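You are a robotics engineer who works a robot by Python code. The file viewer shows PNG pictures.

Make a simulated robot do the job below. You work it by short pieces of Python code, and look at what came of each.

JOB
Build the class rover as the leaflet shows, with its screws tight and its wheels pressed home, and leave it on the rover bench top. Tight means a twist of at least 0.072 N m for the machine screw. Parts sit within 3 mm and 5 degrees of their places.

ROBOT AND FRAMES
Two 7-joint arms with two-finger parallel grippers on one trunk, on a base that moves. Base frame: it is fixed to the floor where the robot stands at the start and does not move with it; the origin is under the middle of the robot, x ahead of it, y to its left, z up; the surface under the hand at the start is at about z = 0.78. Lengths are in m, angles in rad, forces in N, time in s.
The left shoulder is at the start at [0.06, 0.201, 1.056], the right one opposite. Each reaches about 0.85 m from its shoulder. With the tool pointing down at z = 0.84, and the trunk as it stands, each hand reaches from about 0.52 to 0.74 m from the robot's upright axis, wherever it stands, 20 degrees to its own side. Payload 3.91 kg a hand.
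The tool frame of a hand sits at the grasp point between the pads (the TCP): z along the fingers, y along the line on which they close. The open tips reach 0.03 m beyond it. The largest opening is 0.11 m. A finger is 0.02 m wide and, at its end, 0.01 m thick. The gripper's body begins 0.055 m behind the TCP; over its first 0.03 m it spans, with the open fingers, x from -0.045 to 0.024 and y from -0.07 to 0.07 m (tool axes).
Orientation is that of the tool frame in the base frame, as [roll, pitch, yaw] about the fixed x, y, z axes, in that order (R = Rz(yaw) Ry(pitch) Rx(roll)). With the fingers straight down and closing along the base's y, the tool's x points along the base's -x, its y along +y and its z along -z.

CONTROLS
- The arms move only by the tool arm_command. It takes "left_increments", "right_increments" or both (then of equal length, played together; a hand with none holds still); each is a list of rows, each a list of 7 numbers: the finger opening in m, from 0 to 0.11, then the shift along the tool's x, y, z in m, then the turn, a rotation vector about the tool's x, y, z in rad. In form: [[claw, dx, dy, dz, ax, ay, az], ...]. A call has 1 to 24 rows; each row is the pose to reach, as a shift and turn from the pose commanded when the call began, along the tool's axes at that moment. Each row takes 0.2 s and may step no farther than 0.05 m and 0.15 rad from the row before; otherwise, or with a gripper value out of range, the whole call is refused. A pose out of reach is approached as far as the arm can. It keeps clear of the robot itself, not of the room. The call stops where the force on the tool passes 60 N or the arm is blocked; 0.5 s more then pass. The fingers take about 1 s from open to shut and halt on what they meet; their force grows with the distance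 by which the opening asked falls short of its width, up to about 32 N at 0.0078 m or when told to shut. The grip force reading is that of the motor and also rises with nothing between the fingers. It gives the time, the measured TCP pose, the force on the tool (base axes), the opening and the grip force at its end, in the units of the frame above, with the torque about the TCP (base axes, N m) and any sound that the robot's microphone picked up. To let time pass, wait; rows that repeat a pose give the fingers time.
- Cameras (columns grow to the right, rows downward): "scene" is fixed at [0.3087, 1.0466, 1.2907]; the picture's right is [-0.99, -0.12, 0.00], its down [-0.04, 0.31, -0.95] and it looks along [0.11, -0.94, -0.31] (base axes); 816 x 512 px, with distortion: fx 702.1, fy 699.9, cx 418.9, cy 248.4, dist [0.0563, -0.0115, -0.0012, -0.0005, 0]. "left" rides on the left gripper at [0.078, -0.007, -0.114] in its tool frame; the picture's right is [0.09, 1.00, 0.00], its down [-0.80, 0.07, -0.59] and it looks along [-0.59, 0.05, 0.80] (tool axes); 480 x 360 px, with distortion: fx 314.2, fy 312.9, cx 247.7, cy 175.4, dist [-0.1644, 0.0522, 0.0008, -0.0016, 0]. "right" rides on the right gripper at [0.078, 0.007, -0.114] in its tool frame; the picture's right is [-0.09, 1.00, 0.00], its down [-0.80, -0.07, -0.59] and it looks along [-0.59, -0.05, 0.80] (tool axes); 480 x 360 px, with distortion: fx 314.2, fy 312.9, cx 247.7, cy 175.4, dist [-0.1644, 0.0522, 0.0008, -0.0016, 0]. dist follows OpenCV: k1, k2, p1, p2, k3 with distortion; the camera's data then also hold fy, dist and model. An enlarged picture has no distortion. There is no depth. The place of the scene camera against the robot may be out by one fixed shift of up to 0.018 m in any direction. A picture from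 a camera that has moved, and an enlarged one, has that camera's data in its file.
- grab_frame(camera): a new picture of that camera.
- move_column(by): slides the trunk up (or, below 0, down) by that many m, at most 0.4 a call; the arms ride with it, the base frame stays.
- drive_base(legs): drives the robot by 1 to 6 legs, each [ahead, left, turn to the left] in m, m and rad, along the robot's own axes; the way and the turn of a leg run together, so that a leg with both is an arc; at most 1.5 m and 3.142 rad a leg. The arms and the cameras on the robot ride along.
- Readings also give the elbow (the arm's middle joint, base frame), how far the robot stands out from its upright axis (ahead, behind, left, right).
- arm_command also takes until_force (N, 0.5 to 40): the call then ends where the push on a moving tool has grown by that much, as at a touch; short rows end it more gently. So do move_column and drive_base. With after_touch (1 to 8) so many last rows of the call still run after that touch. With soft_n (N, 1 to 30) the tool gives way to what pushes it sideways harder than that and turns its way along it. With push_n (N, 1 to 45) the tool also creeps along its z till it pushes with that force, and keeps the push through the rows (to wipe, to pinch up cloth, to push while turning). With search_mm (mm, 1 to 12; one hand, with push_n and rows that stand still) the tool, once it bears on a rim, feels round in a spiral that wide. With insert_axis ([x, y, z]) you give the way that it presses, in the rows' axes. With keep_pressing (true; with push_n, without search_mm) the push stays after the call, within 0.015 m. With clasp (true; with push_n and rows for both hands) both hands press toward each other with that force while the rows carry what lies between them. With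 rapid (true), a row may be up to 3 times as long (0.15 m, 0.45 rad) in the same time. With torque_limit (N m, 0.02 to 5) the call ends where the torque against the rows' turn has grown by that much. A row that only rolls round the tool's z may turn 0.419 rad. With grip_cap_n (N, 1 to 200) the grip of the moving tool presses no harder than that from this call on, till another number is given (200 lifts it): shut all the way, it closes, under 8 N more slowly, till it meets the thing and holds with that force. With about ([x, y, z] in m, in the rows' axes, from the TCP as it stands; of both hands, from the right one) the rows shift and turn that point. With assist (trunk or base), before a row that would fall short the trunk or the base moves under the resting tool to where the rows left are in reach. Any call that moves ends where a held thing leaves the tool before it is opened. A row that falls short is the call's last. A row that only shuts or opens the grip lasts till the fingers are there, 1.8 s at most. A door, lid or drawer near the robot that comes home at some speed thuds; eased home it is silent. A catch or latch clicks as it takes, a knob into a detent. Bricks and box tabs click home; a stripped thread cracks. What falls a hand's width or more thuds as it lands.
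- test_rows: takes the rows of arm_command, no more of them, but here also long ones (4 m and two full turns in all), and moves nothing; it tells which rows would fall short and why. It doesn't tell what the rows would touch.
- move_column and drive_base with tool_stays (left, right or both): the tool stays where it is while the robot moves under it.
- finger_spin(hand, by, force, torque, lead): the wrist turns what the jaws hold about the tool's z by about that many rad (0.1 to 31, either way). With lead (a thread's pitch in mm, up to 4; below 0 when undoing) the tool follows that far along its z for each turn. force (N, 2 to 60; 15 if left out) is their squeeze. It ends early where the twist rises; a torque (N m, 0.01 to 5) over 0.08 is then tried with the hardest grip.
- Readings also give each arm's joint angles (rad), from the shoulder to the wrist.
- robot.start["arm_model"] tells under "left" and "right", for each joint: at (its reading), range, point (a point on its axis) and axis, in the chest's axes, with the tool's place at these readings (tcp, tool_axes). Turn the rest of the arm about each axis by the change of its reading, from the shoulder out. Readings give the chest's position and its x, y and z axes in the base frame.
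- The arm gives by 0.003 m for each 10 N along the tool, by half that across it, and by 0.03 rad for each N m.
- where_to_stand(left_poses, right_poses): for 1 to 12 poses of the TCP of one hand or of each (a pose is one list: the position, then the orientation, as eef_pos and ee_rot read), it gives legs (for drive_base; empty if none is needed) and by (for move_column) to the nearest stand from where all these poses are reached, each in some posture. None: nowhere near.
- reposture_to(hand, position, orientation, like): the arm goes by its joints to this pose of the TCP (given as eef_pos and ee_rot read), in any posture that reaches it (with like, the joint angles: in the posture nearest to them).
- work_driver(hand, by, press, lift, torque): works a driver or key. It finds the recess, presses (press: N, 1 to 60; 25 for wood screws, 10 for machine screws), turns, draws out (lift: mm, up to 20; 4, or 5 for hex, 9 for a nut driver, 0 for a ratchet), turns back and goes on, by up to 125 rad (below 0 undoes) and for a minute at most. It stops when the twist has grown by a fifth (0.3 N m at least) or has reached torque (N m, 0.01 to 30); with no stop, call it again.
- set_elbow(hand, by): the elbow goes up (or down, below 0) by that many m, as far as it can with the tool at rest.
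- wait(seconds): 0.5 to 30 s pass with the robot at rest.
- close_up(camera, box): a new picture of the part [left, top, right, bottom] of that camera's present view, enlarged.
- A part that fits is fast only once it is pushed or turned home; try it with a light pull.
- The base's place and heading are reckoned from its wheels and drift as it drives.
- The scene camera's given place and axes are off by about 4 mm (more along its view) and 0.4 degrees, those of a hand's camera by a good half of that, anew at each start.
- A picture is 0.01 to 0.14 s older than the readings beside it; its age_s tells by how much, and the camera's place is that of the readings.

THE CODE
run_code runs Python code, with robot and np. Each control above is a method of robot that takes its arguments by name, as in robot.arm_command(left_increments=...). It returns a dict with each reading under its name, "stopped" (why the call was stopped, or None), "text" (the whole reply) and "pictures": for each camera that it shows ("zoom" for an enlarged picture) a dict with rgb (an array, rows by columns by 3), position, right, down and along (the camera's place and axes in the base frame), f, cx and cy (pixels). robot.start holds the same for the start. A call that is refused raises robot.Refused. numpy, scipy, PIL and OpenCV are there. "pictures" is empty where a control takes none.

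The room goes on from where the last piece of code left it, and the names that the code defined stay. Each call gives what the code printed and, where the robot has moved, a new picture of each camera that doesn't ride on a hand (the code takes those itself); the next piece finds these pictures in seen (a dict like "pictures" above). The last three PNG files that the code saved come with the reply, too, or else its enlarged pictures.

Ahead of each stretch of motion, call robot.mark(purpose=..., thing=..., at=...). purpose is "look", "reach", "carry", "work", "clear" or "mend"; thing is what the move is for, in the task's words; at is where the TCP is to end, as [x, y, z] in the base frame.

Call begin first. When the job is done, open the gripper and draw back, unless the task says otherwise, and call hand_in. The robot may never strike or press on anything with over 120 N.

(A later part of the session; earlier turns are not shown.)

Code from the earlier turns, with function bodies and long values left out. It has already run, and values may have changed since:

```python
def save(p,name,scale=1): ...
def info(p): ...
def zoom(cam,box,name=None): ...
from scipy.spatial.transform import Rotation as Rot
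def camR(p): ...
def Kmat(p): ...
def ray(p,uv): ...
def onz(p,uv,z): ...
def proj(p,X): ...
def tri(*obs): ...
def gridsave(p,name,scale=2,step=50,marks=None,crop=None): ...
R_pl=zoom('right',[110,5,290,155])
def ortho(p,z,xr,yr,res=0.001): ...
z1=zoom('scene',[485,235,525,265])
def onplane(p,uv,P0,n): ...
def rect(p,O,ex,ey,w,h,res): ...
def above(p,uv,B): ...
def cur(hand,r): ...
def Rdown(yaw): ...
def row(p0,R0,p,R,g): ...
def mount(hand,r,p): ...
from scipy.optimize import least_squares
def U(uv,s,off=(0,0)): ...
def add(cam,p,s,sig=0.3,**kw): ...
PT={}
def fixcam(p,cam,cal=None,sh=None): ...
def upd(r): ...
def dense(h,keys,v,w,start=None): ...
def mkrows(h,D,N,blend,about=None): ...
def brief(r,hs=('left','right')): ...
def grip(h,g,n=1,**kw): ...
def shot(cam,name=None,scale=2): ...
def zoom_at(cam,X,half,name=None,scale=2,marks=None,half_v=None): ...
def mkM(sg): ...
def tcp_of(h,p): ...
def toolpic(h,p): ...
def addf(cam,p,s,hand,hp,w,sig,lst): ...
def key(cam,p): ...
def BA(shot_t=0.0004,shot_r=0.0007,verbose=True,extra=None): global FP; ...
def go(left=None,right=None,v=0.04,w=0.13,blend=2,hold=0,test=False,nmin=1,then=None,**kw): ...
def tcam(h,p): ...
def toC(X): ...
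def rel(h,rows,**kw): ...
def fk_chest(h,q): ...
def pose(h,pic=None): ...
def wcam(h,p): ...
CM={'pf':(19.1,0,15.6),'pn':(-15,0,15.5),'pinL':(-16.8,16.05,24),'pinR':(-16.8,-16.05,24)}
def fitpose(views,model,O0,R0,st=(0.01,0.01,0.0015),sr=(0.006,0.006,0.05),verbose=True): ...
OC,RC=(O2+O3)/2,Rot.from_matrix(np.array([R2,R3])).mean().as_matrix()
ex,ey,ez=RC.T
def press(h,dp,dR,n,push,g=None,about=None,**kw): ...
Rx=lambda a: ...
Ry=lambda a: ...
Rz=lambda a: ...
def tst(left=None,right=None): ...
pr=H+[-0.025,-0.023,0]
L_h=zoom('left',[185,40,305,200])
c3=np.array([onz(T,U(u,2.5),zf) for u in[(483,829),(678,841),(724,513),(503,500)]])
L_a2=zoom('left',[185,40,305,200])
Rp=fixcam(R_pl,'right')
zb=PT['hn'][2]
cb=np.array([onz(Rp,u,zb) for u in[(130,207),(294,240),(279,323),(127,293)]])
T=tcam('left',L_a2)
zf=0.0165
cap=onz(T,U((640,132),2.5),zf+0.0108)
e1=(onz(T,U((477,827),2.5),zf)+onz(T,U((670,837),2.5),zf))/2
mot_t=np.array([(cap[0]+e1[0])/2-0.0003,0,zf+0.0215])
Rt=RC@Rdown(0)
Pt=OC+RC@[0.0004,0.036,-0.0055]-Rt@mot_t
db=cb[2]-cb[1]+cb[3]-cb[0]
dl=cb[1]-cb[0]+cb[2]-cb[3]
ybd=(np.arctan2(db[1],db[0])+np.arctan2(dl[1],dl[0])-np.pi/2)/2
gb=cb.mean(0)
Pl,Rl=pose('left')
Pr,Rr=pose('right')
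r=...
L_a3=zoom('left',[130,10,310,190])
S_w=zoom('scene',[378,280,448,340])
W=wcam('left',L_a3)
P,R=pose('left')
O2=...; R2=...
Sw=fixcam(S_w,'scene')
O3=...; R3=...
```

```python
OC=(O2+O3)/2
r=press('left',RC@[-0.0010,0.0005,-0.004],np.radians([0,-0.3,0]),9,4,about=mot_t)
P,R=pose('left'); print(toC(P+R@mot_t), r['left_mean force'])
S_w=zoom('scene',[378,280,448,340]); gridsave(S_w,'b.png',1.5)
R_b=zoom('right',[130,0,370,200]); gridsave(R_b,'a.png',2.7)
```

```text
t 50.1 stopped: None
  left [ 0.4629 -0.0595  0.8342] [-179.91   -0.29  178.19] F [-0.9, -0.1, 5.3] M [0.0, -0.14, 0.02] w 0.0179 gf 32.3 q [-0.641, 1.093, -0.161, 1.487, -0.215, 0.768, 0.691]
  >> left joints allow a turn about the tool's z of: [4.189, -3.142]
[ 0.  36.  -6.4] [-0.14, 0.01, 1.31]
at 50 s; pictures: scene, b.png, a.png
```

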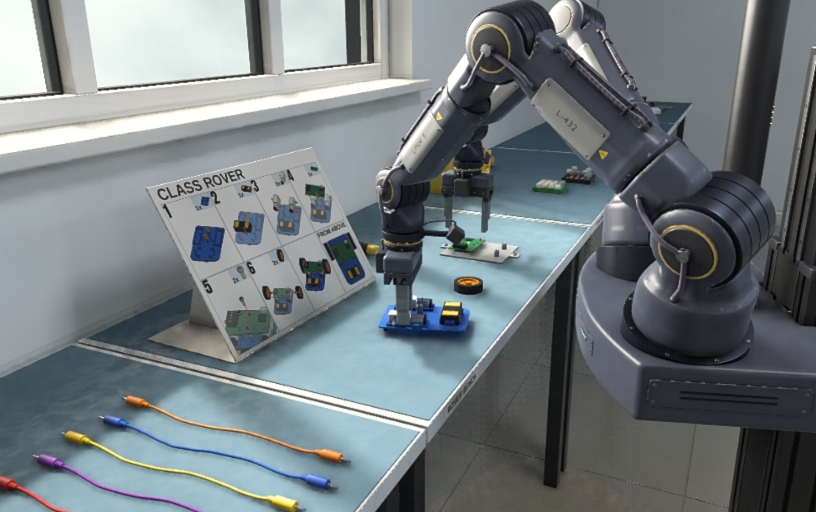

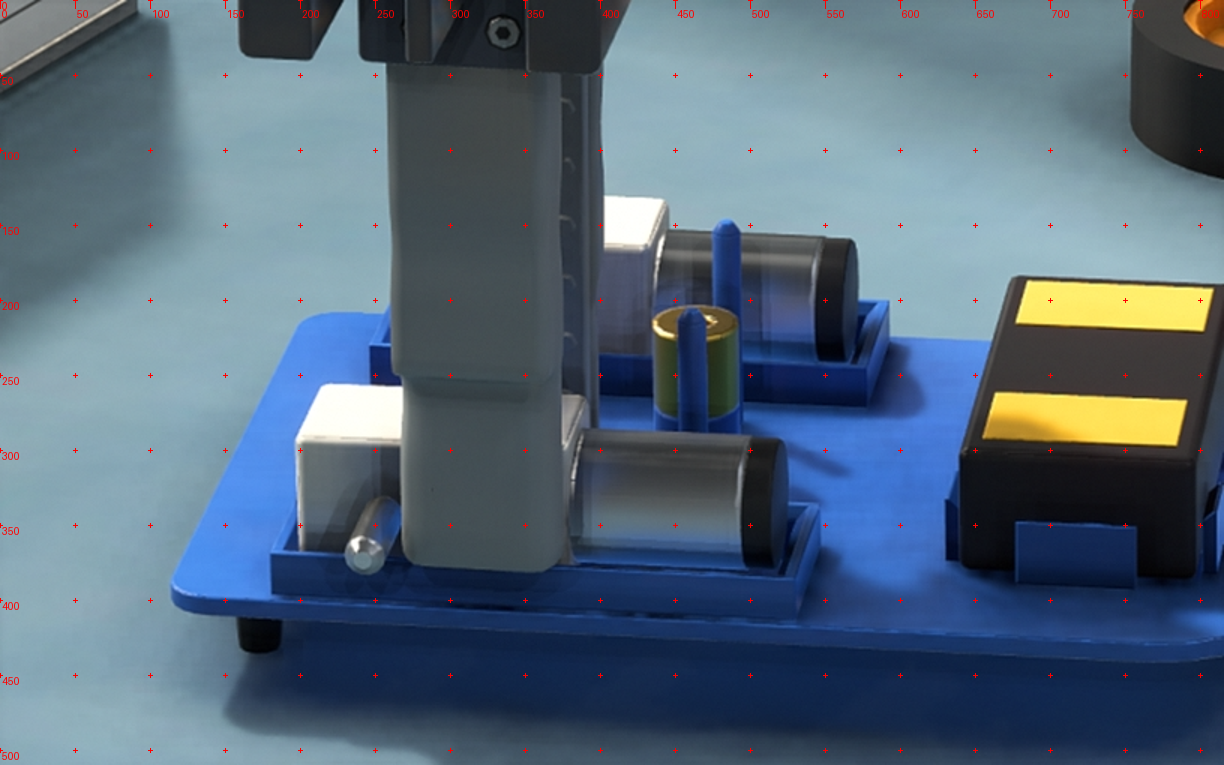

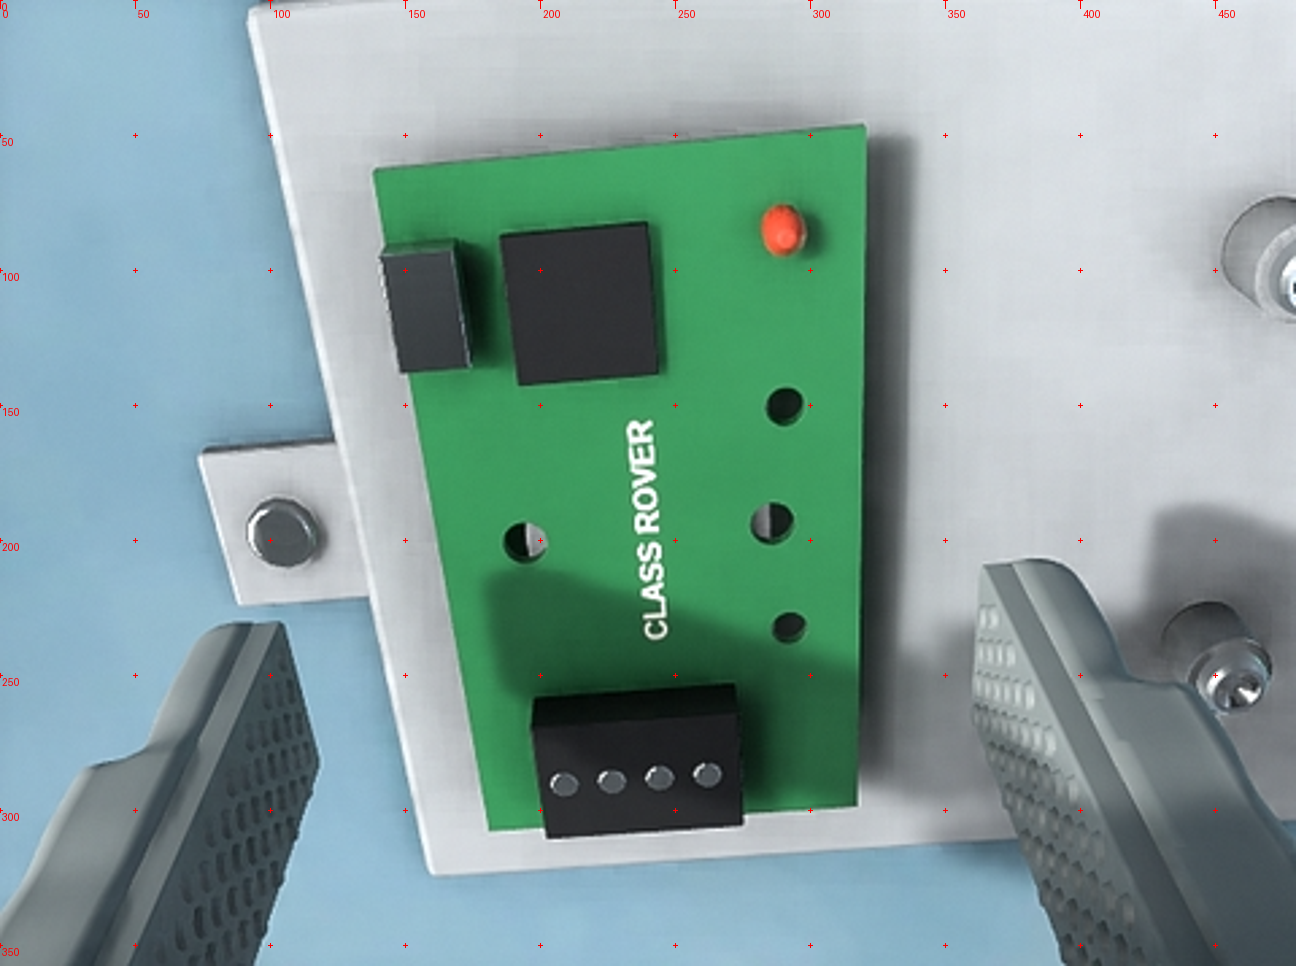

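```python
robot.mark(purpose='clear',thing='second motor',at=[0.46,-0.06,0.88])
r=rel('left',[[0.028,0,0,-0.0015,0,0,0]])
R_s=zoom('right',[330,20,430,150]); gridsave(R_s,'a.png',2.7)
S_p2=zoom('scene',[438,225,522,270]); gridsave(S_p2,'b.png',1.6)
```

```text
t 51.4 stopped: None
  left [ 0.4618 -0.0587  0.8337] [-179.56   -0.29  178.13] F [0.7, 0.2, 0.4] M [0.01, -0.02, -0.01] w 0.0279 gf 0.0 q [-0.639, 1.087, -0.159, 1.496, -0.213, 0.759, 0.688]
  >> left joints allow a turn about the tool's z of: [4.189, -3.142]
at 51 s; pictures: scene, a.png, b.png
```

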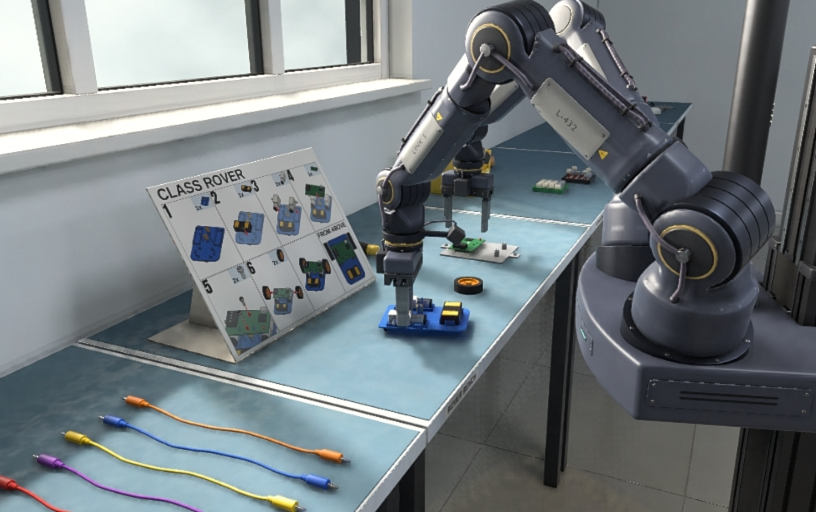

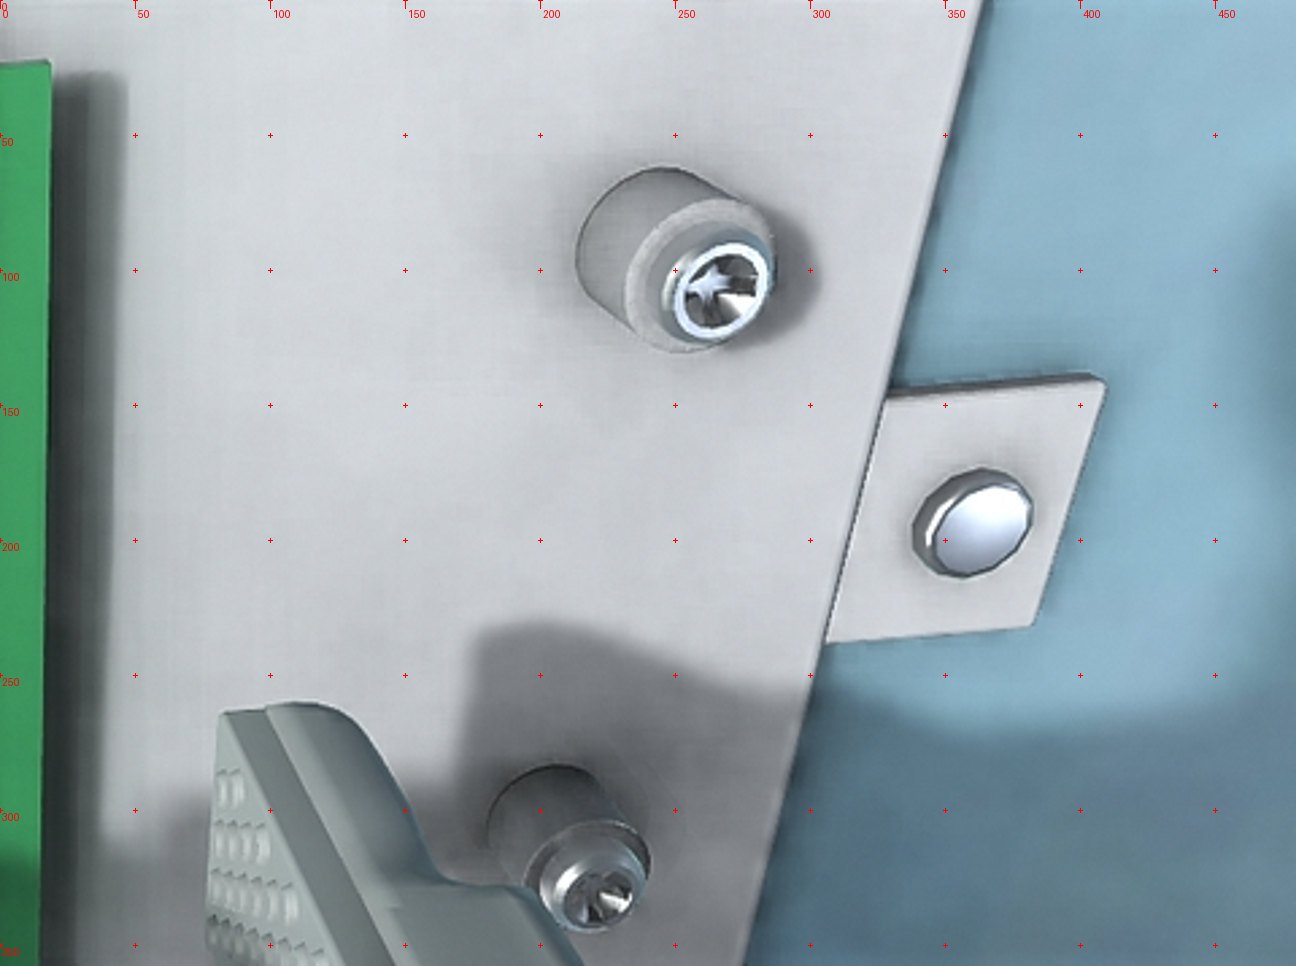

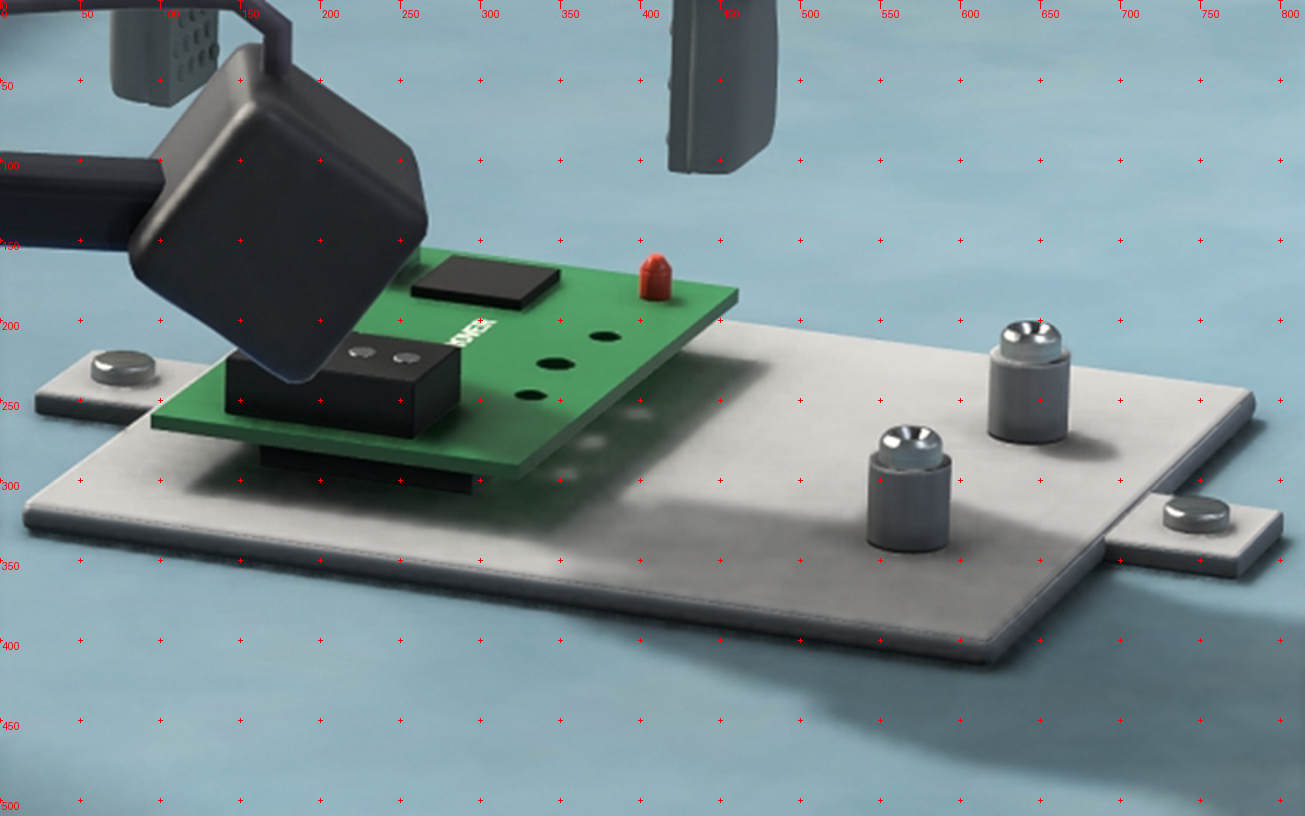

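```python
add('right',R_b,2.7,0.2,cfR=(373,170),cnR=(866,126),cnL=(858,806),cfL=(490,831),hR=(785,406),hn=(772,523),hL=(788,627),hf=(526,542),boltb=(284,536))
add('scene',S_p2,1.6,0.4,cnR=(739,289),cnL=(518,465),cfL=(151,415),hR=(604,336),hn=(555,364),hL=(530,395),s1=(911,433),s2=(1030,329),bolta=(1196,507),boltb=(123,362))
add('right',R_s,2.7,0.2,s2=(722,291),s1=(598,899),bolta=(982,529))
add('right',R_pl,1,0.5,cnR=(130,207),cnL=(294,240),cfL=(279,323),hf=(205,293))
addf('scene',S_p2,1.6,'right',R_s,0.078,0.5,[(-1,1,(668,171)),(-1,-1,(168,106))])
addf('right',R_b,2.7,'right',R_b,0.078,0.25,[(1,-1,(282,622)),(-1,-1,(319,764)),(1,1,(982,565))])
BA(shot_t=0.0007,shot_r=0.0015)
for k in('cnR','cnL','cfL','hR','hn','hL','hf','s1','s2','bolta','boltb'): print(k,PT[k])
zb=np.mean([PT[k][2] for k in('cnR','cnL','cfL','hR','hn','hL')])
W=wcam('right',R_b); D=dict(cfR=(373,170),cnR=(866,126),cnL=(858,806),cfL=(490,831),hR=(785,406),hn=(772,523),hL=(788,627),hf=(526,542))
B={k:onz(W,U(u,2.7),zb) for k,u in D.items()}; gb=np.mean([B[k] for k in('cfR','cnR','cnL','cfL')],0)
dl=B['cnL']-B['cnR']+B['cfL']-B['cfR']; ybd=np.arctan2(dl[1],dl[0])-np.pi/2; print(gb,np.degrees(ybd))
BM={k:np.round((v-gb)@Rz(ybd)*1000,2) for k,v in B.items()}; print(BM)
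print('hole sizes',np.linalg.norm(onz(W,U((766,406),2.7),zb)-onz(W,U((804,406),2.7),zb)),np.linalg.norm(onz(W,U((750,523),2.7),zb)-onz(W,U((794,523),2.7),zb)))
Sz=fixcam(z1,'scene')
for u in[(279,242),(279,258),(279,265),(279,347)]: print(above(Sz,u,PT['s1']))
```

```text
scene [ 2.3 -4.4  9.9 -0.3  1.3 -1.7]
left [ 1.4 -0.8  3.7 -0.   1.2 -3.1]
right [-0.6 -0.3 -2.3  3.8  2.8 -0.7]
finger [ 9.7878  0.8063 29.8767] shots [[-0.1, -0.4, 0.3, -0.5, -0.4, 0.0], [0.8, 0.3, 0.2, 0.1, -0.4, -0.1], [-0.4, 0.2, -0.4, 0.1, 0.3, -0.1], [-0.2, 0.4, 0.1, 1.6, 0.8, 0.0], [-0.2, 0.5, -0.2, 0.2, 0.2, 0.4], [0.2, -0.4, 0.2, -0.2, -0.3, -0.1], [0.2, -0.2, 0.1, -0.2, -0.4, -0.0], [-0.3, -0.3, -0.3, -0.4, 0.3, 0.2]]
rms 0.4722577416140497 big [('scene', 'b3', [-1.2, 0.2]), ('left', 'kRfo', [0.8, -0.1]), ('left', 'f-11', [0.1, -0.5])]
cnR [ 0.3406 -0.5735  0.7954]
cnL [ 0.3695 -0.4821  0.7954]
cfL [ 0.4247 -0.4995  0.7953]
hR [ 0.3598 -0.5461  0.7956]
hn [ 0.3665 -0.5315  0.7955]
hL [ 0.3696 -0.5157  0.7955]
hf [ 0.3986 -0.542   0.7963]
s1 [ 0.3132 -0.4848  0.8016]
s2 [ 0.2959 -0.538   0.8015]
bolta [ 0.271  -0.501   0.7869]
boltb [ 0.433  -0.5524  0.7864]
[ 0.3826 -0.5364  0.7954] -17.503309955151966
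{'cfR': array([ 28.85, -47.86,   0.  ]), 'cnR': array([-28.85, -47.68,   0.  ]), 'cnL': array([-28.89,  47.79,   0.  ]), 'cfL': array([28.89, 47.75,  0.  ]), 'hR': array([-18.85, -15.87,   0.  ]), 'hn': array([-16.76,   0.01,   0.  ]), 'hL': array([-18.63,  15.92,   0.  ]), 'hf': array([16.95, -0.04,  0.  ])}
hole sizes 0.004913889952728346 0.005986470458064276
[ 0.313  -0.4848  0.8015]
[ 0.3129 -0.4848  0.799 ]
[ 0.3129 -0.4848  0.798 ]
[ 0.3124 -0.4848  0.7852]
at 51 s; pictures: none, as the robot has not moved
```

```python
Pl,Rl=pose('left')
robot.mark(purpose='reach',thing='board',at=[gb[0],gb[1],0.8195])
r=go(left=[(Pl+[0,0,0.05],None,None,0.025),([0.42,0.10,1.03],Rdown(np.radians(20)),0.05)],right=[([gb[0],gb[1],0.835],Rdown(ybd+np.pi/2),0.07),([gb[0],gb[1],0.8195],None,None,0.008)],then={'right':0.0})
R_b2=zoom('right',[130,10,370,215]); gridsave(R_b2,'a.png',2.7)
S_w=zoom('scene',[372,285,477,340]); gridsave(S_w,'b.png',1.6)
```

```text
t 55.0 stopped: None
  left [0.4211 0.0992 1.0308] [ 179.79   -0.11 -160.26] F [-0.3, -0.2, -0.2] M [-0.01, -0.01, 0.0] w 0.0497 gf 0.2 q [-0.66, 0.428, -0.321, 1.759, -0.22, 1.114, 0.812]
  right [ 0.3828 -0.5374  0.8194] [ 179.68   -0.06 -107.31] F [0.0, 0.1, 0.8] M [0.0, 0.04, 0.0] w 0.0572 gf 31.2 q [0.874, 0.656, 0.122, 1.546, -0.482, 0.749, -1.728]
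  >> left joints allow a turn about the tool's z of: [4.189, -3.316] | right joints allow a turn about the tool's z of: [5.76, -1.571]
  pose left [0.4211 0.0996 1.03  ] err [ 1.1 -0.4  0. ] [ 0.11  0.2  -0.26]
  pose right [ 0.3831 -0.5371  0.8187] err [ 0.5 -0.7 -0.8] [0.07 0.32 0.11]
at 55 s; pictures: scene, a.png, b.png
```

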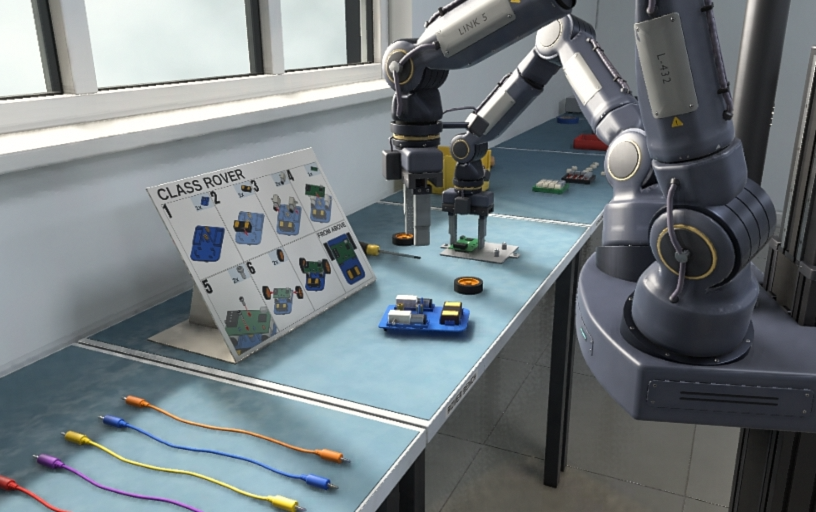

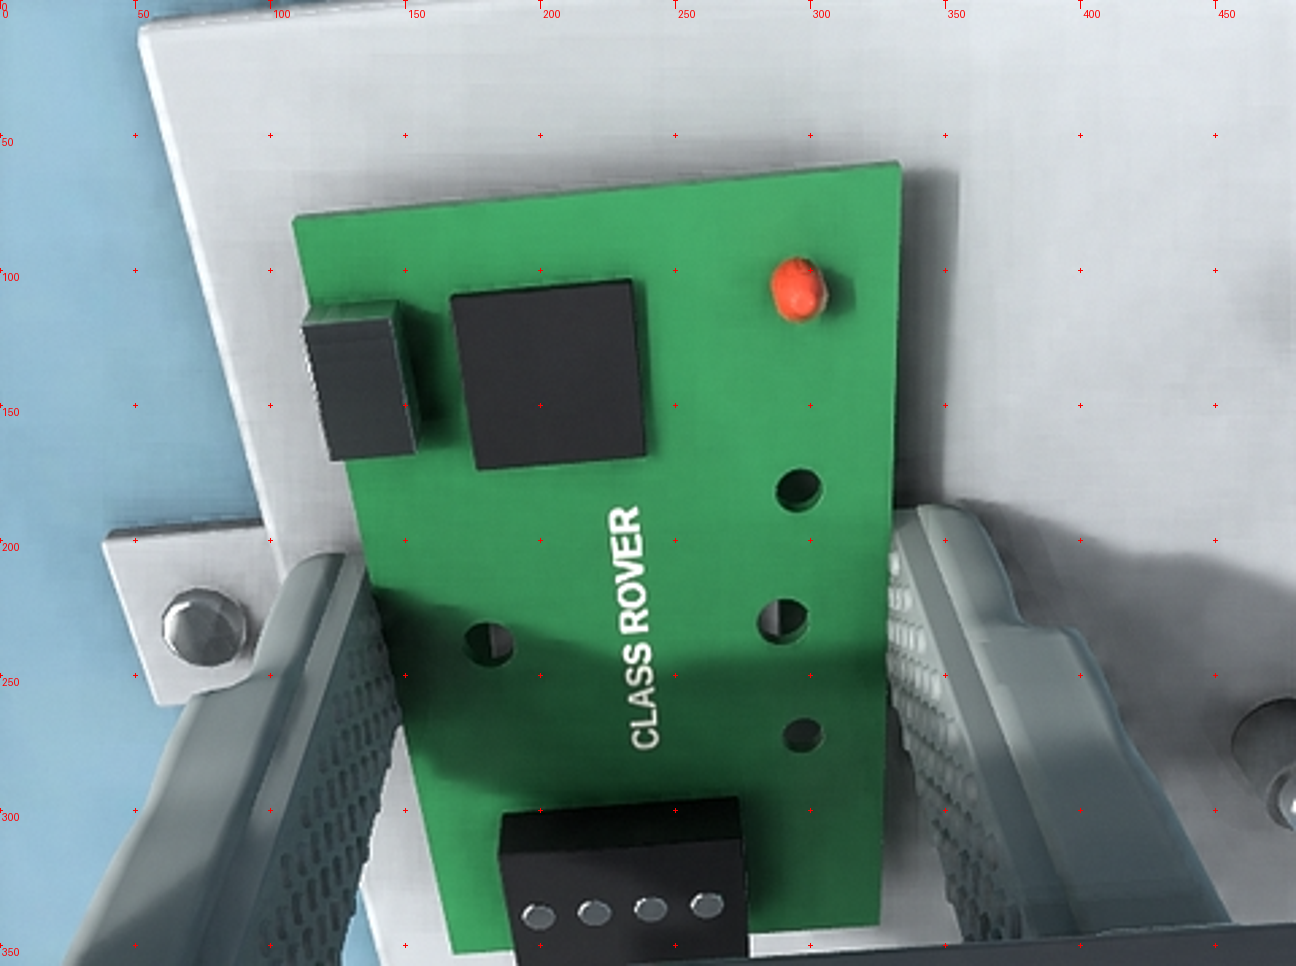

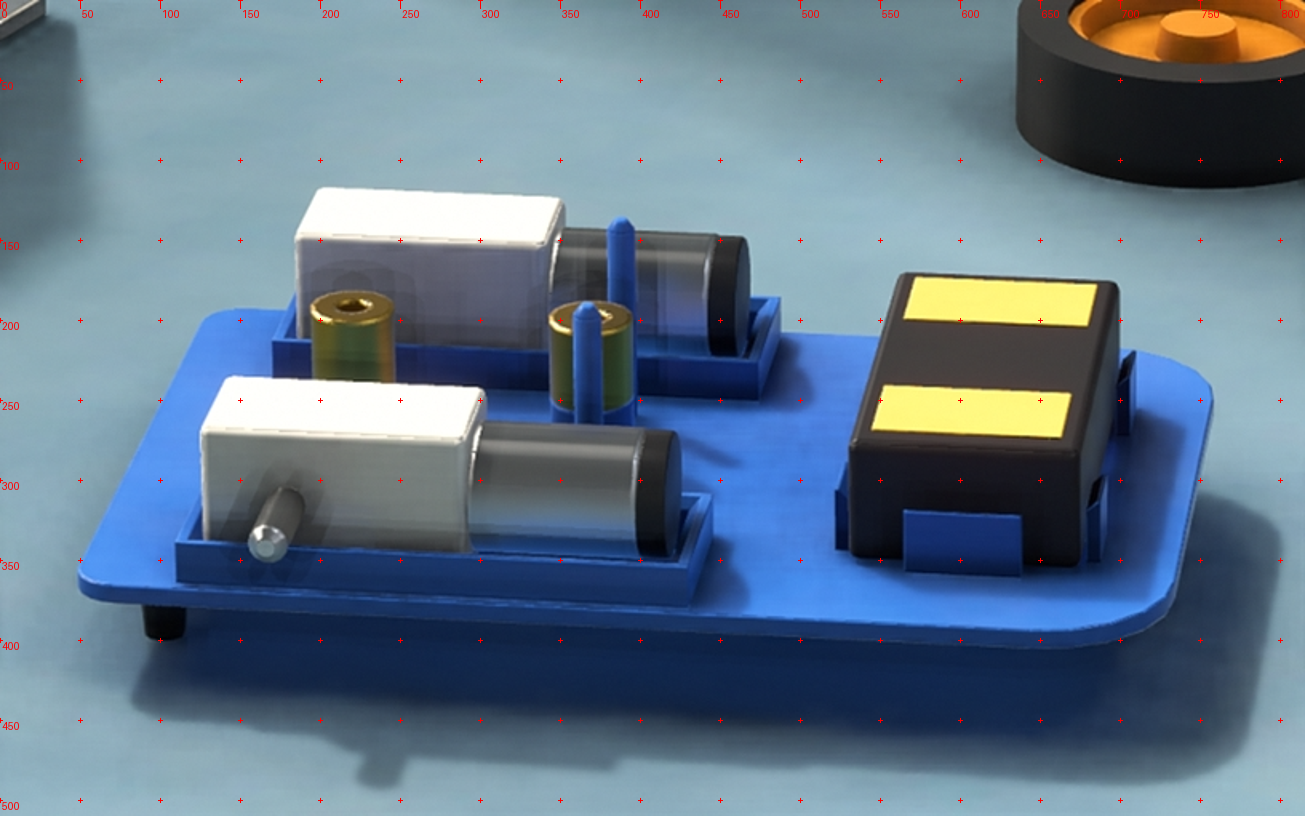

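```python
BM={'cfR':(28.87,-47.78,0),'cnR':(-28.87,-47.78,0),'cnL':(-28.87,47.78,0),'cfL':(28.87,47.78,0),'hR':(-18.75,-15.9,0),'hn':(-16.8,0,0),'hL':(-18.75,15.9,0),'hf':(16.95,0,0)}
P,R=pose('right'); T=tcam('right',R_b2)
Rb0=Rdown(np.pi/2).T
Db=dict(cfR=(293,217),cnR=(901,163),cnL=(879,924),cfL=(453,953),hR=(799,490),hn=(783,622),hL=(803,735),hf=(489,645))
bo_t,bR_t=fitpose([(T,2.7,Db,0.15)],BM,np.array([0,0,P[2]-zb]),Rb0,st=(0.005,0.005,0.0007),sr=(0.005,0.005,0.03)); print(bo_t*1000)
Rt=RC@bR_t.T; Pt=OC+RC@[0.0019,0,0.0175]-Rt@bo_t; print(Pt)
robot.mark(purpose='carry',thing='board',at=Pt.tolist())
r=go(right=[(P+[0,0,0.05],None,None,0.025),(Pt+[0,-0.05,0.05],Rt),(Pt+ez*0.03,None),(Pt+ez*0.015,None,None,0.012)])
R_b3=zoom('right',[110,0,400,215]); gridsave(R_b3,'a.png',2.7)
S_w=zoom('scene',[378,275,458,340]); gridsave(S_w,'b.png',1.6)
```

```text
shift [ 0.6  0.1 -0.4] turn [0.22 0.14 0.21] res {'cfR': 0.12, 'cnR': 0.15, 'cnL': 0.2, 'cfL': 0.06, 'hR': 0.09, 'hn': 0.12, 'hL': 0.19, 'hf': 0.24}
[ 0.6318  0.118  22.8452]
[ 0.4586 -0.0952  0.8427]
t 59.5 stopped: None
  right [ 0.4581 -0.0953  0.8557] [179.68  -0.17 -91.79] F [0.7, 0.2, -0.5] M [0.0, -0.01, 0.01] w 0.0572 gf 31.8 q [-0.105, 0.82, 0.199, 1.773, -0.714, 0.794, -0.723]
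  >> right joints allow a turn about the tool's z of: [5.061, -2.618]
  pose right [ 0.458  -0.0954  0.8557] err [-0.8 -0.2 -2.1] [-0.15 -0.51 -0.08]
at 60 s; pictures: scene, a.png, b.png
```

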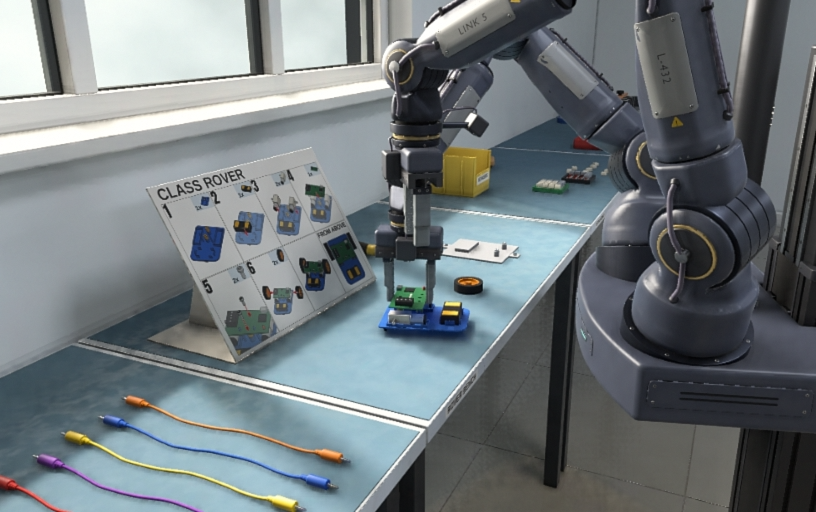

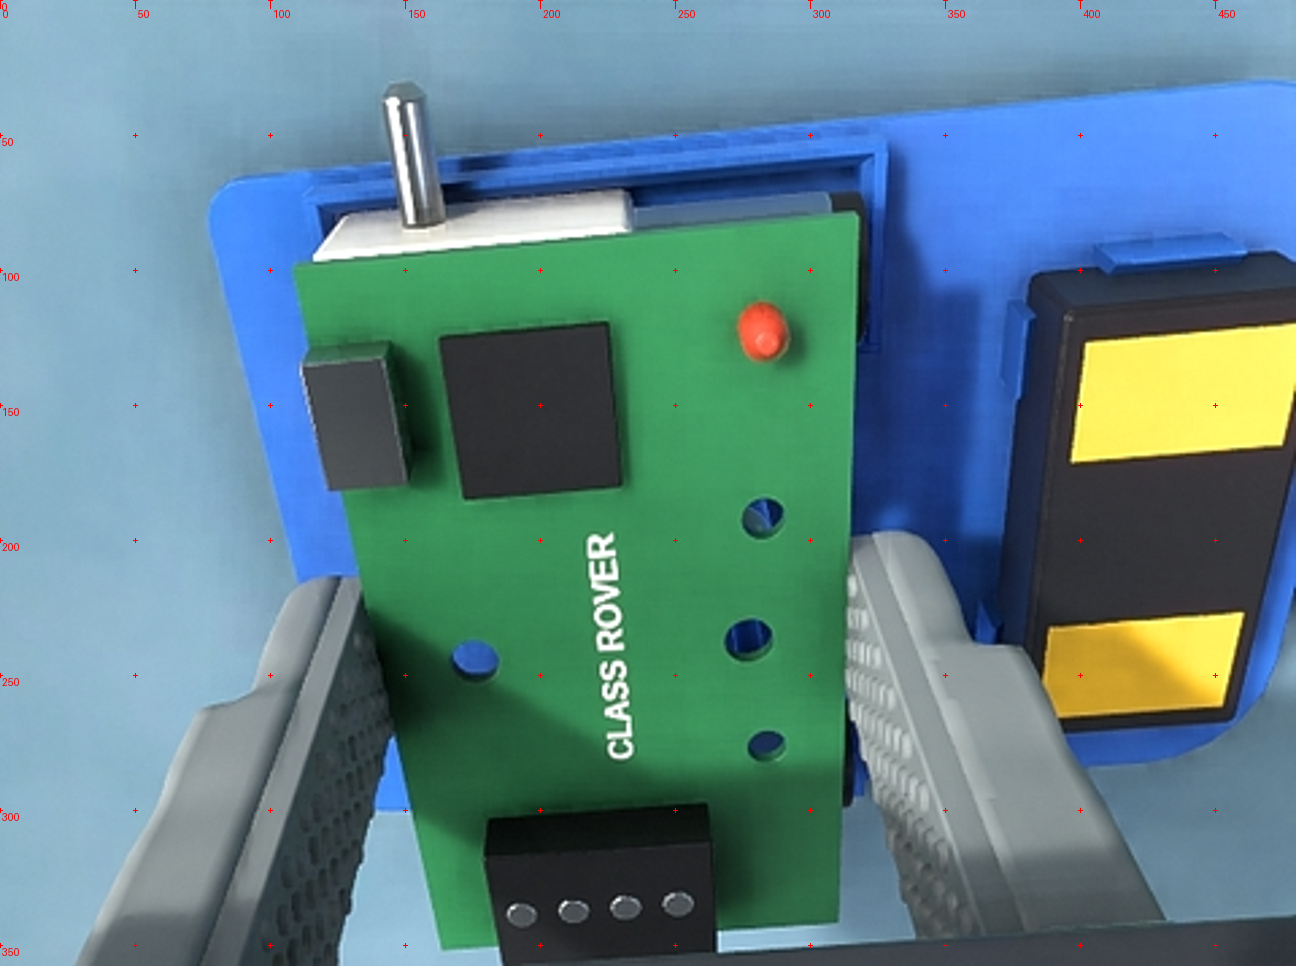

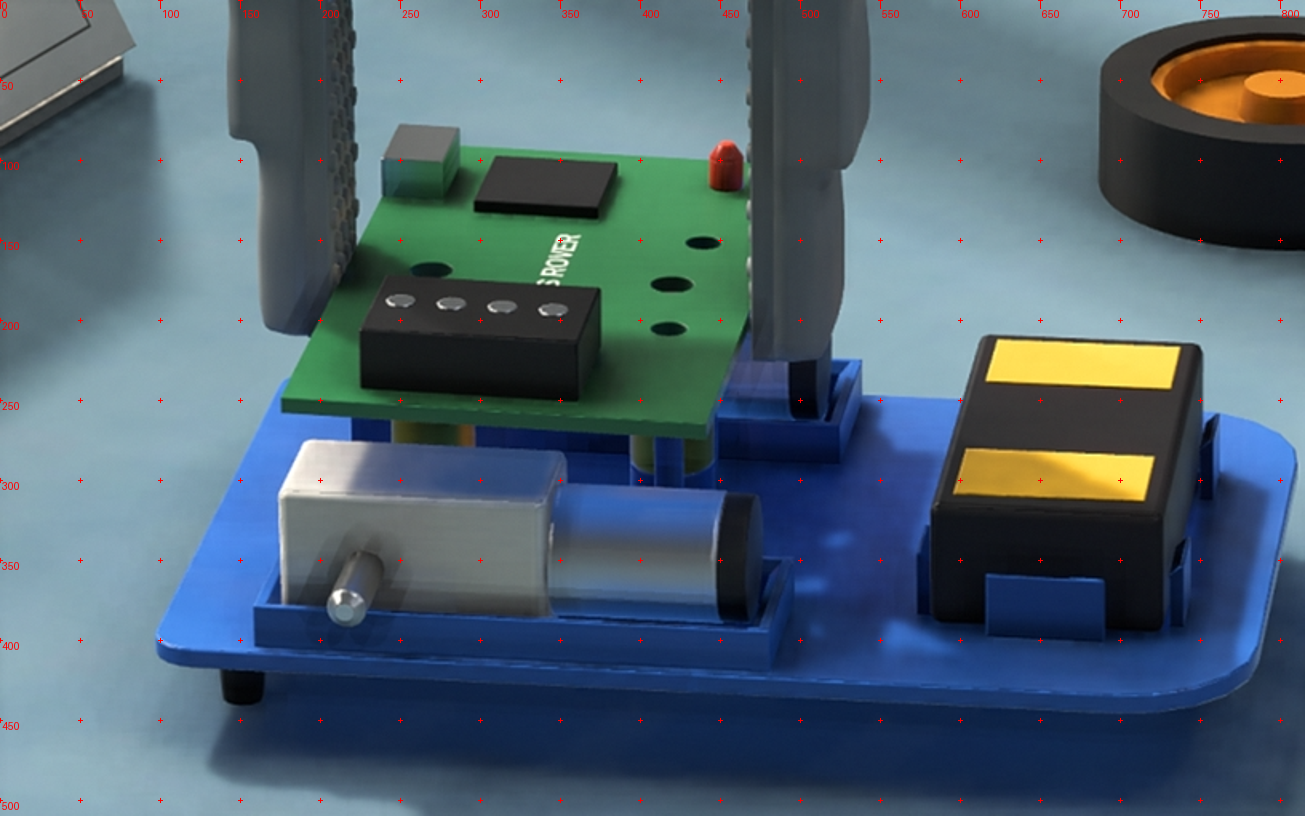

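```python
R_b4=zoom('right',[235,10,355,140]); gridsave(R_b4,'a.png',2.7)
def relfit(views,mA,OA,RA,mB,OB,RB,verbose=True,st=0.003,sr=(0.008,0.008,0.03)):
    "views: [(cam,scale,dictA,dictB,sigma,camkey)]; each camera may be shifted; returns pose of B in A"
    keys=sorted({v[5] for v in views}); L=[]
    for c,s,dA_,dB_,sg,ck in views:
        for k,uv in dA_.items(): L.append((ray(c,U(uv,s)),0,np.array(mA[k])/1000,sg,keys.index(ck),k))
        for k,uv in dB_.items(): L.append((ray(c,U(uv,s)),1,np.array(mB[k])/1000,sg,keys.index(ck),k))
    def un(x): return Rot.from_rotvec(x[6:9]).as_matrix()@RA, OB+x[:3], Rot.from_rotvec(x[3:6]).as_matrix()@RB
    def f(x):
        Ra,Ob,Rb=un(x); res=[]
        for (o,v),w,X,sg,ki,k in L:
            Y=(Ob+Rb@X if w else OA+Ra@X); d=Y+x[9+3*ki:12+3*ki]-o; res+=list((d-v*(d@v))/(sg*1e-3))
        return np.array(res+list(x[:3]/st)+list(x[3:6]/sr)+list(x[6:9]/[0.005,0.005,0.01])+list(x[9:]/0.0015))
    s=least_squares(f,np.zeros(9+3*len(keys)),x_scale=0.001,loss='soft_l1',f_scale=2); Ra,Ob,Rb=un(s.x)
    t=Ra.T@(Ob-OA); Rr=Ra.T@Rb
    if verbose: print('rel',np.round(t*1000,2),np.round(np.degrees(Rot.from_matrix(Rr).as_rotvec()),2),'cam shifts',np.round(s.x[9:]*1000,1),'A turn',np.round(np.degrees(s.x[6:9]),2),'\nres',[(l[5],round(float(np.linalg.norm(s.fun[3*i:3*i+3])*l[3]),2)) for i,l in enumerate(L)])
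    return t,Rr,Ra
CM.update(tR1=(-63.2,-33.0,3),tR2=(-79.3,-33.0,3))
P,R=pose('right'); W=wcam('right',R_b3); Sw=fixcam(S_w,'scene')
V=[(W,2.7,dict(kRno=(887,150),kRfo=(304,197),kRni=(880,352),pinR=(758,522)),dict(cfR=(295,265),cnR=(859,213),cnL=(838,921),cfL=(442,950),hR=(763,518),hn=(748,639),hL=(767,746),hf=(475,661)),0.2,'r'),
   (Sw,1.6,dict(kRno=(862,360),kRni=(840,421),kLni=(794,560),kLno=(771,630),kLfo=(254,606)),dict(cfL=(282,399),cnL=(708,424),hL=(668,328),hn=(671,284),hR=(703,242),hf=(431,269)),0.25,'s')]
t,Rr,Ra=relfit(V,CM,OC,RC,BM,P+R@bo_t,R@bR_t)
print([np.round(t*1000+Rr@BM[k],2) for k in('hL','hR','hn','hf')])
```

```text
rel [ 1.63 -0.16 30.27] [-0.09 -0.83 -0.14] cam shifts [-0.4 -0.1  0.1  0.5  0.6  0.3] A turn [-0.07  0.16  0.07] 
res [('kRno', 0.44), ('kRfo', 0.56), ('kRni', 0.49), ('pinR', 2.99), ('cfR', 0.27), ('cnR', 0.16), ('cnL', 0.16), ('cfL', 0.19), ('hR', 0.06), ('hn', 0.07), ('hL', 0.21), ('hf', 0.12), ('kRno', 0.27), ('kRni', 0.42), ('kLni', 0.21), ('kLno', 0.34), ('kLfo', 0.12), ('cfL', 0.32), ('cnL', 0.2), ('hL', 0.06), ('hn', 0.1), ('hR', 0.09), ('hf', 0.33)]
[array([-17.08,  15.79,  29.98]), array([-17.16, -16.01,  30.02]), array([-15.17,  -0.11,  30.03]), array([18.57, -0.2 , 30.52])]
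at 60 s; pictures: a.png
```

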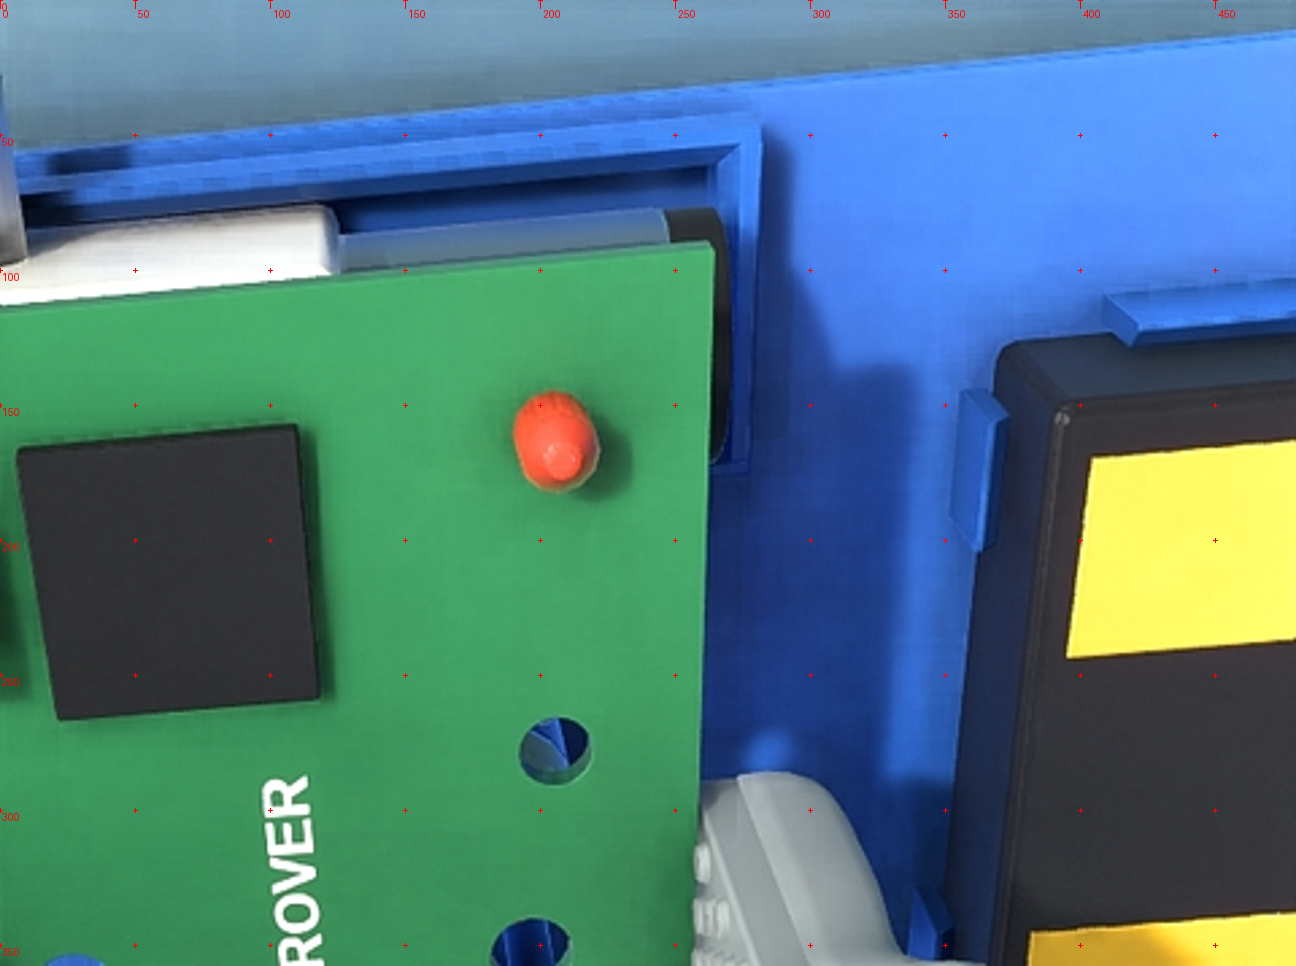

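```python
V[0][2].pop('pinR')
t,Rr,Ra=relfit(V,CM,OC,RC,BM,P+R@bo_t,R@bR_t)
hs=np.array([t*1000+Rr@BM[k] for k in('hL','hR')]); print(hs)
dp=np.array([-16.8,0,0])-hs.mean(0); dp[2]=0; print(dp)
assert np.abs(dp).max()<1.2
r=press('right',RC@dp/1000,-RC@Rot.from_matrix(Rr).as_rotvec()*0.8,11,4,about=bo_t+bR_t@[-0.0188,0,0])
P,R=pose('right'); print(toC(P+R@bo_t), r['right_mean force'])
R_b3=zoom('right',[110,0,400,215]); gridsave(R_b3,'a.png',2.2)
S_w=zoom('scene',[378,275,458,340]); gridsave(S_w,'b.png',1.4)
```

```text
rel [ 1.5   0.22 30.5 ] [-0.2  -0.95 -0.15] cam shifts [-0.4 -0.4 -0.3  0.5  0.7  0.2] A turn [0.08 0.27 0.07] 
res [('kRno', 0.56), ('kRfo', 0.25), ('kRni', 0.17), ('cfR', 0.23), ('cnR', 0.2), ('cnL', 0.13), ('cfL', 0.23), ('hR', 0.08), ('hn', 0.06), ('hL', 0.23), ('hf', 0.14), ('kRno', 0.14), ('kRni', 0.5), ('kLni', 0.24), ('kLno', 0.28), ('kLfo', 0.1), ('cfL', 0.34), ('cnL', 0.2), ('hL', 0.05), ('hn', 0.11), ('hR', 0.08), ('hf', 0.32)]
[[-17.2067  16.1725  30.1398]
 [-17.29   -15.6272  30.2478]]
[ 0.4483 -0.2726  0.    ]
t 61.9 stopped: None
  right [ 0.4582 -0.0955  0.8428] [178.71   0.11 -91.67] F [-1.1, 0.4, 4.8] M [-0.04, 0.04, -0.03] w 0.0572 gf 32.2 q [-0.093, 0.852, 0.194, 1.761, -0.714, 0.782, -0.733]
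  >> right joints allow a turn about the tool's z of: [5.061, -2.618]
[ 1.6 -1.  17.9] [0.15, 0.09, 0.39]
at 62 s; pictures: scene, a.png, b.png
```

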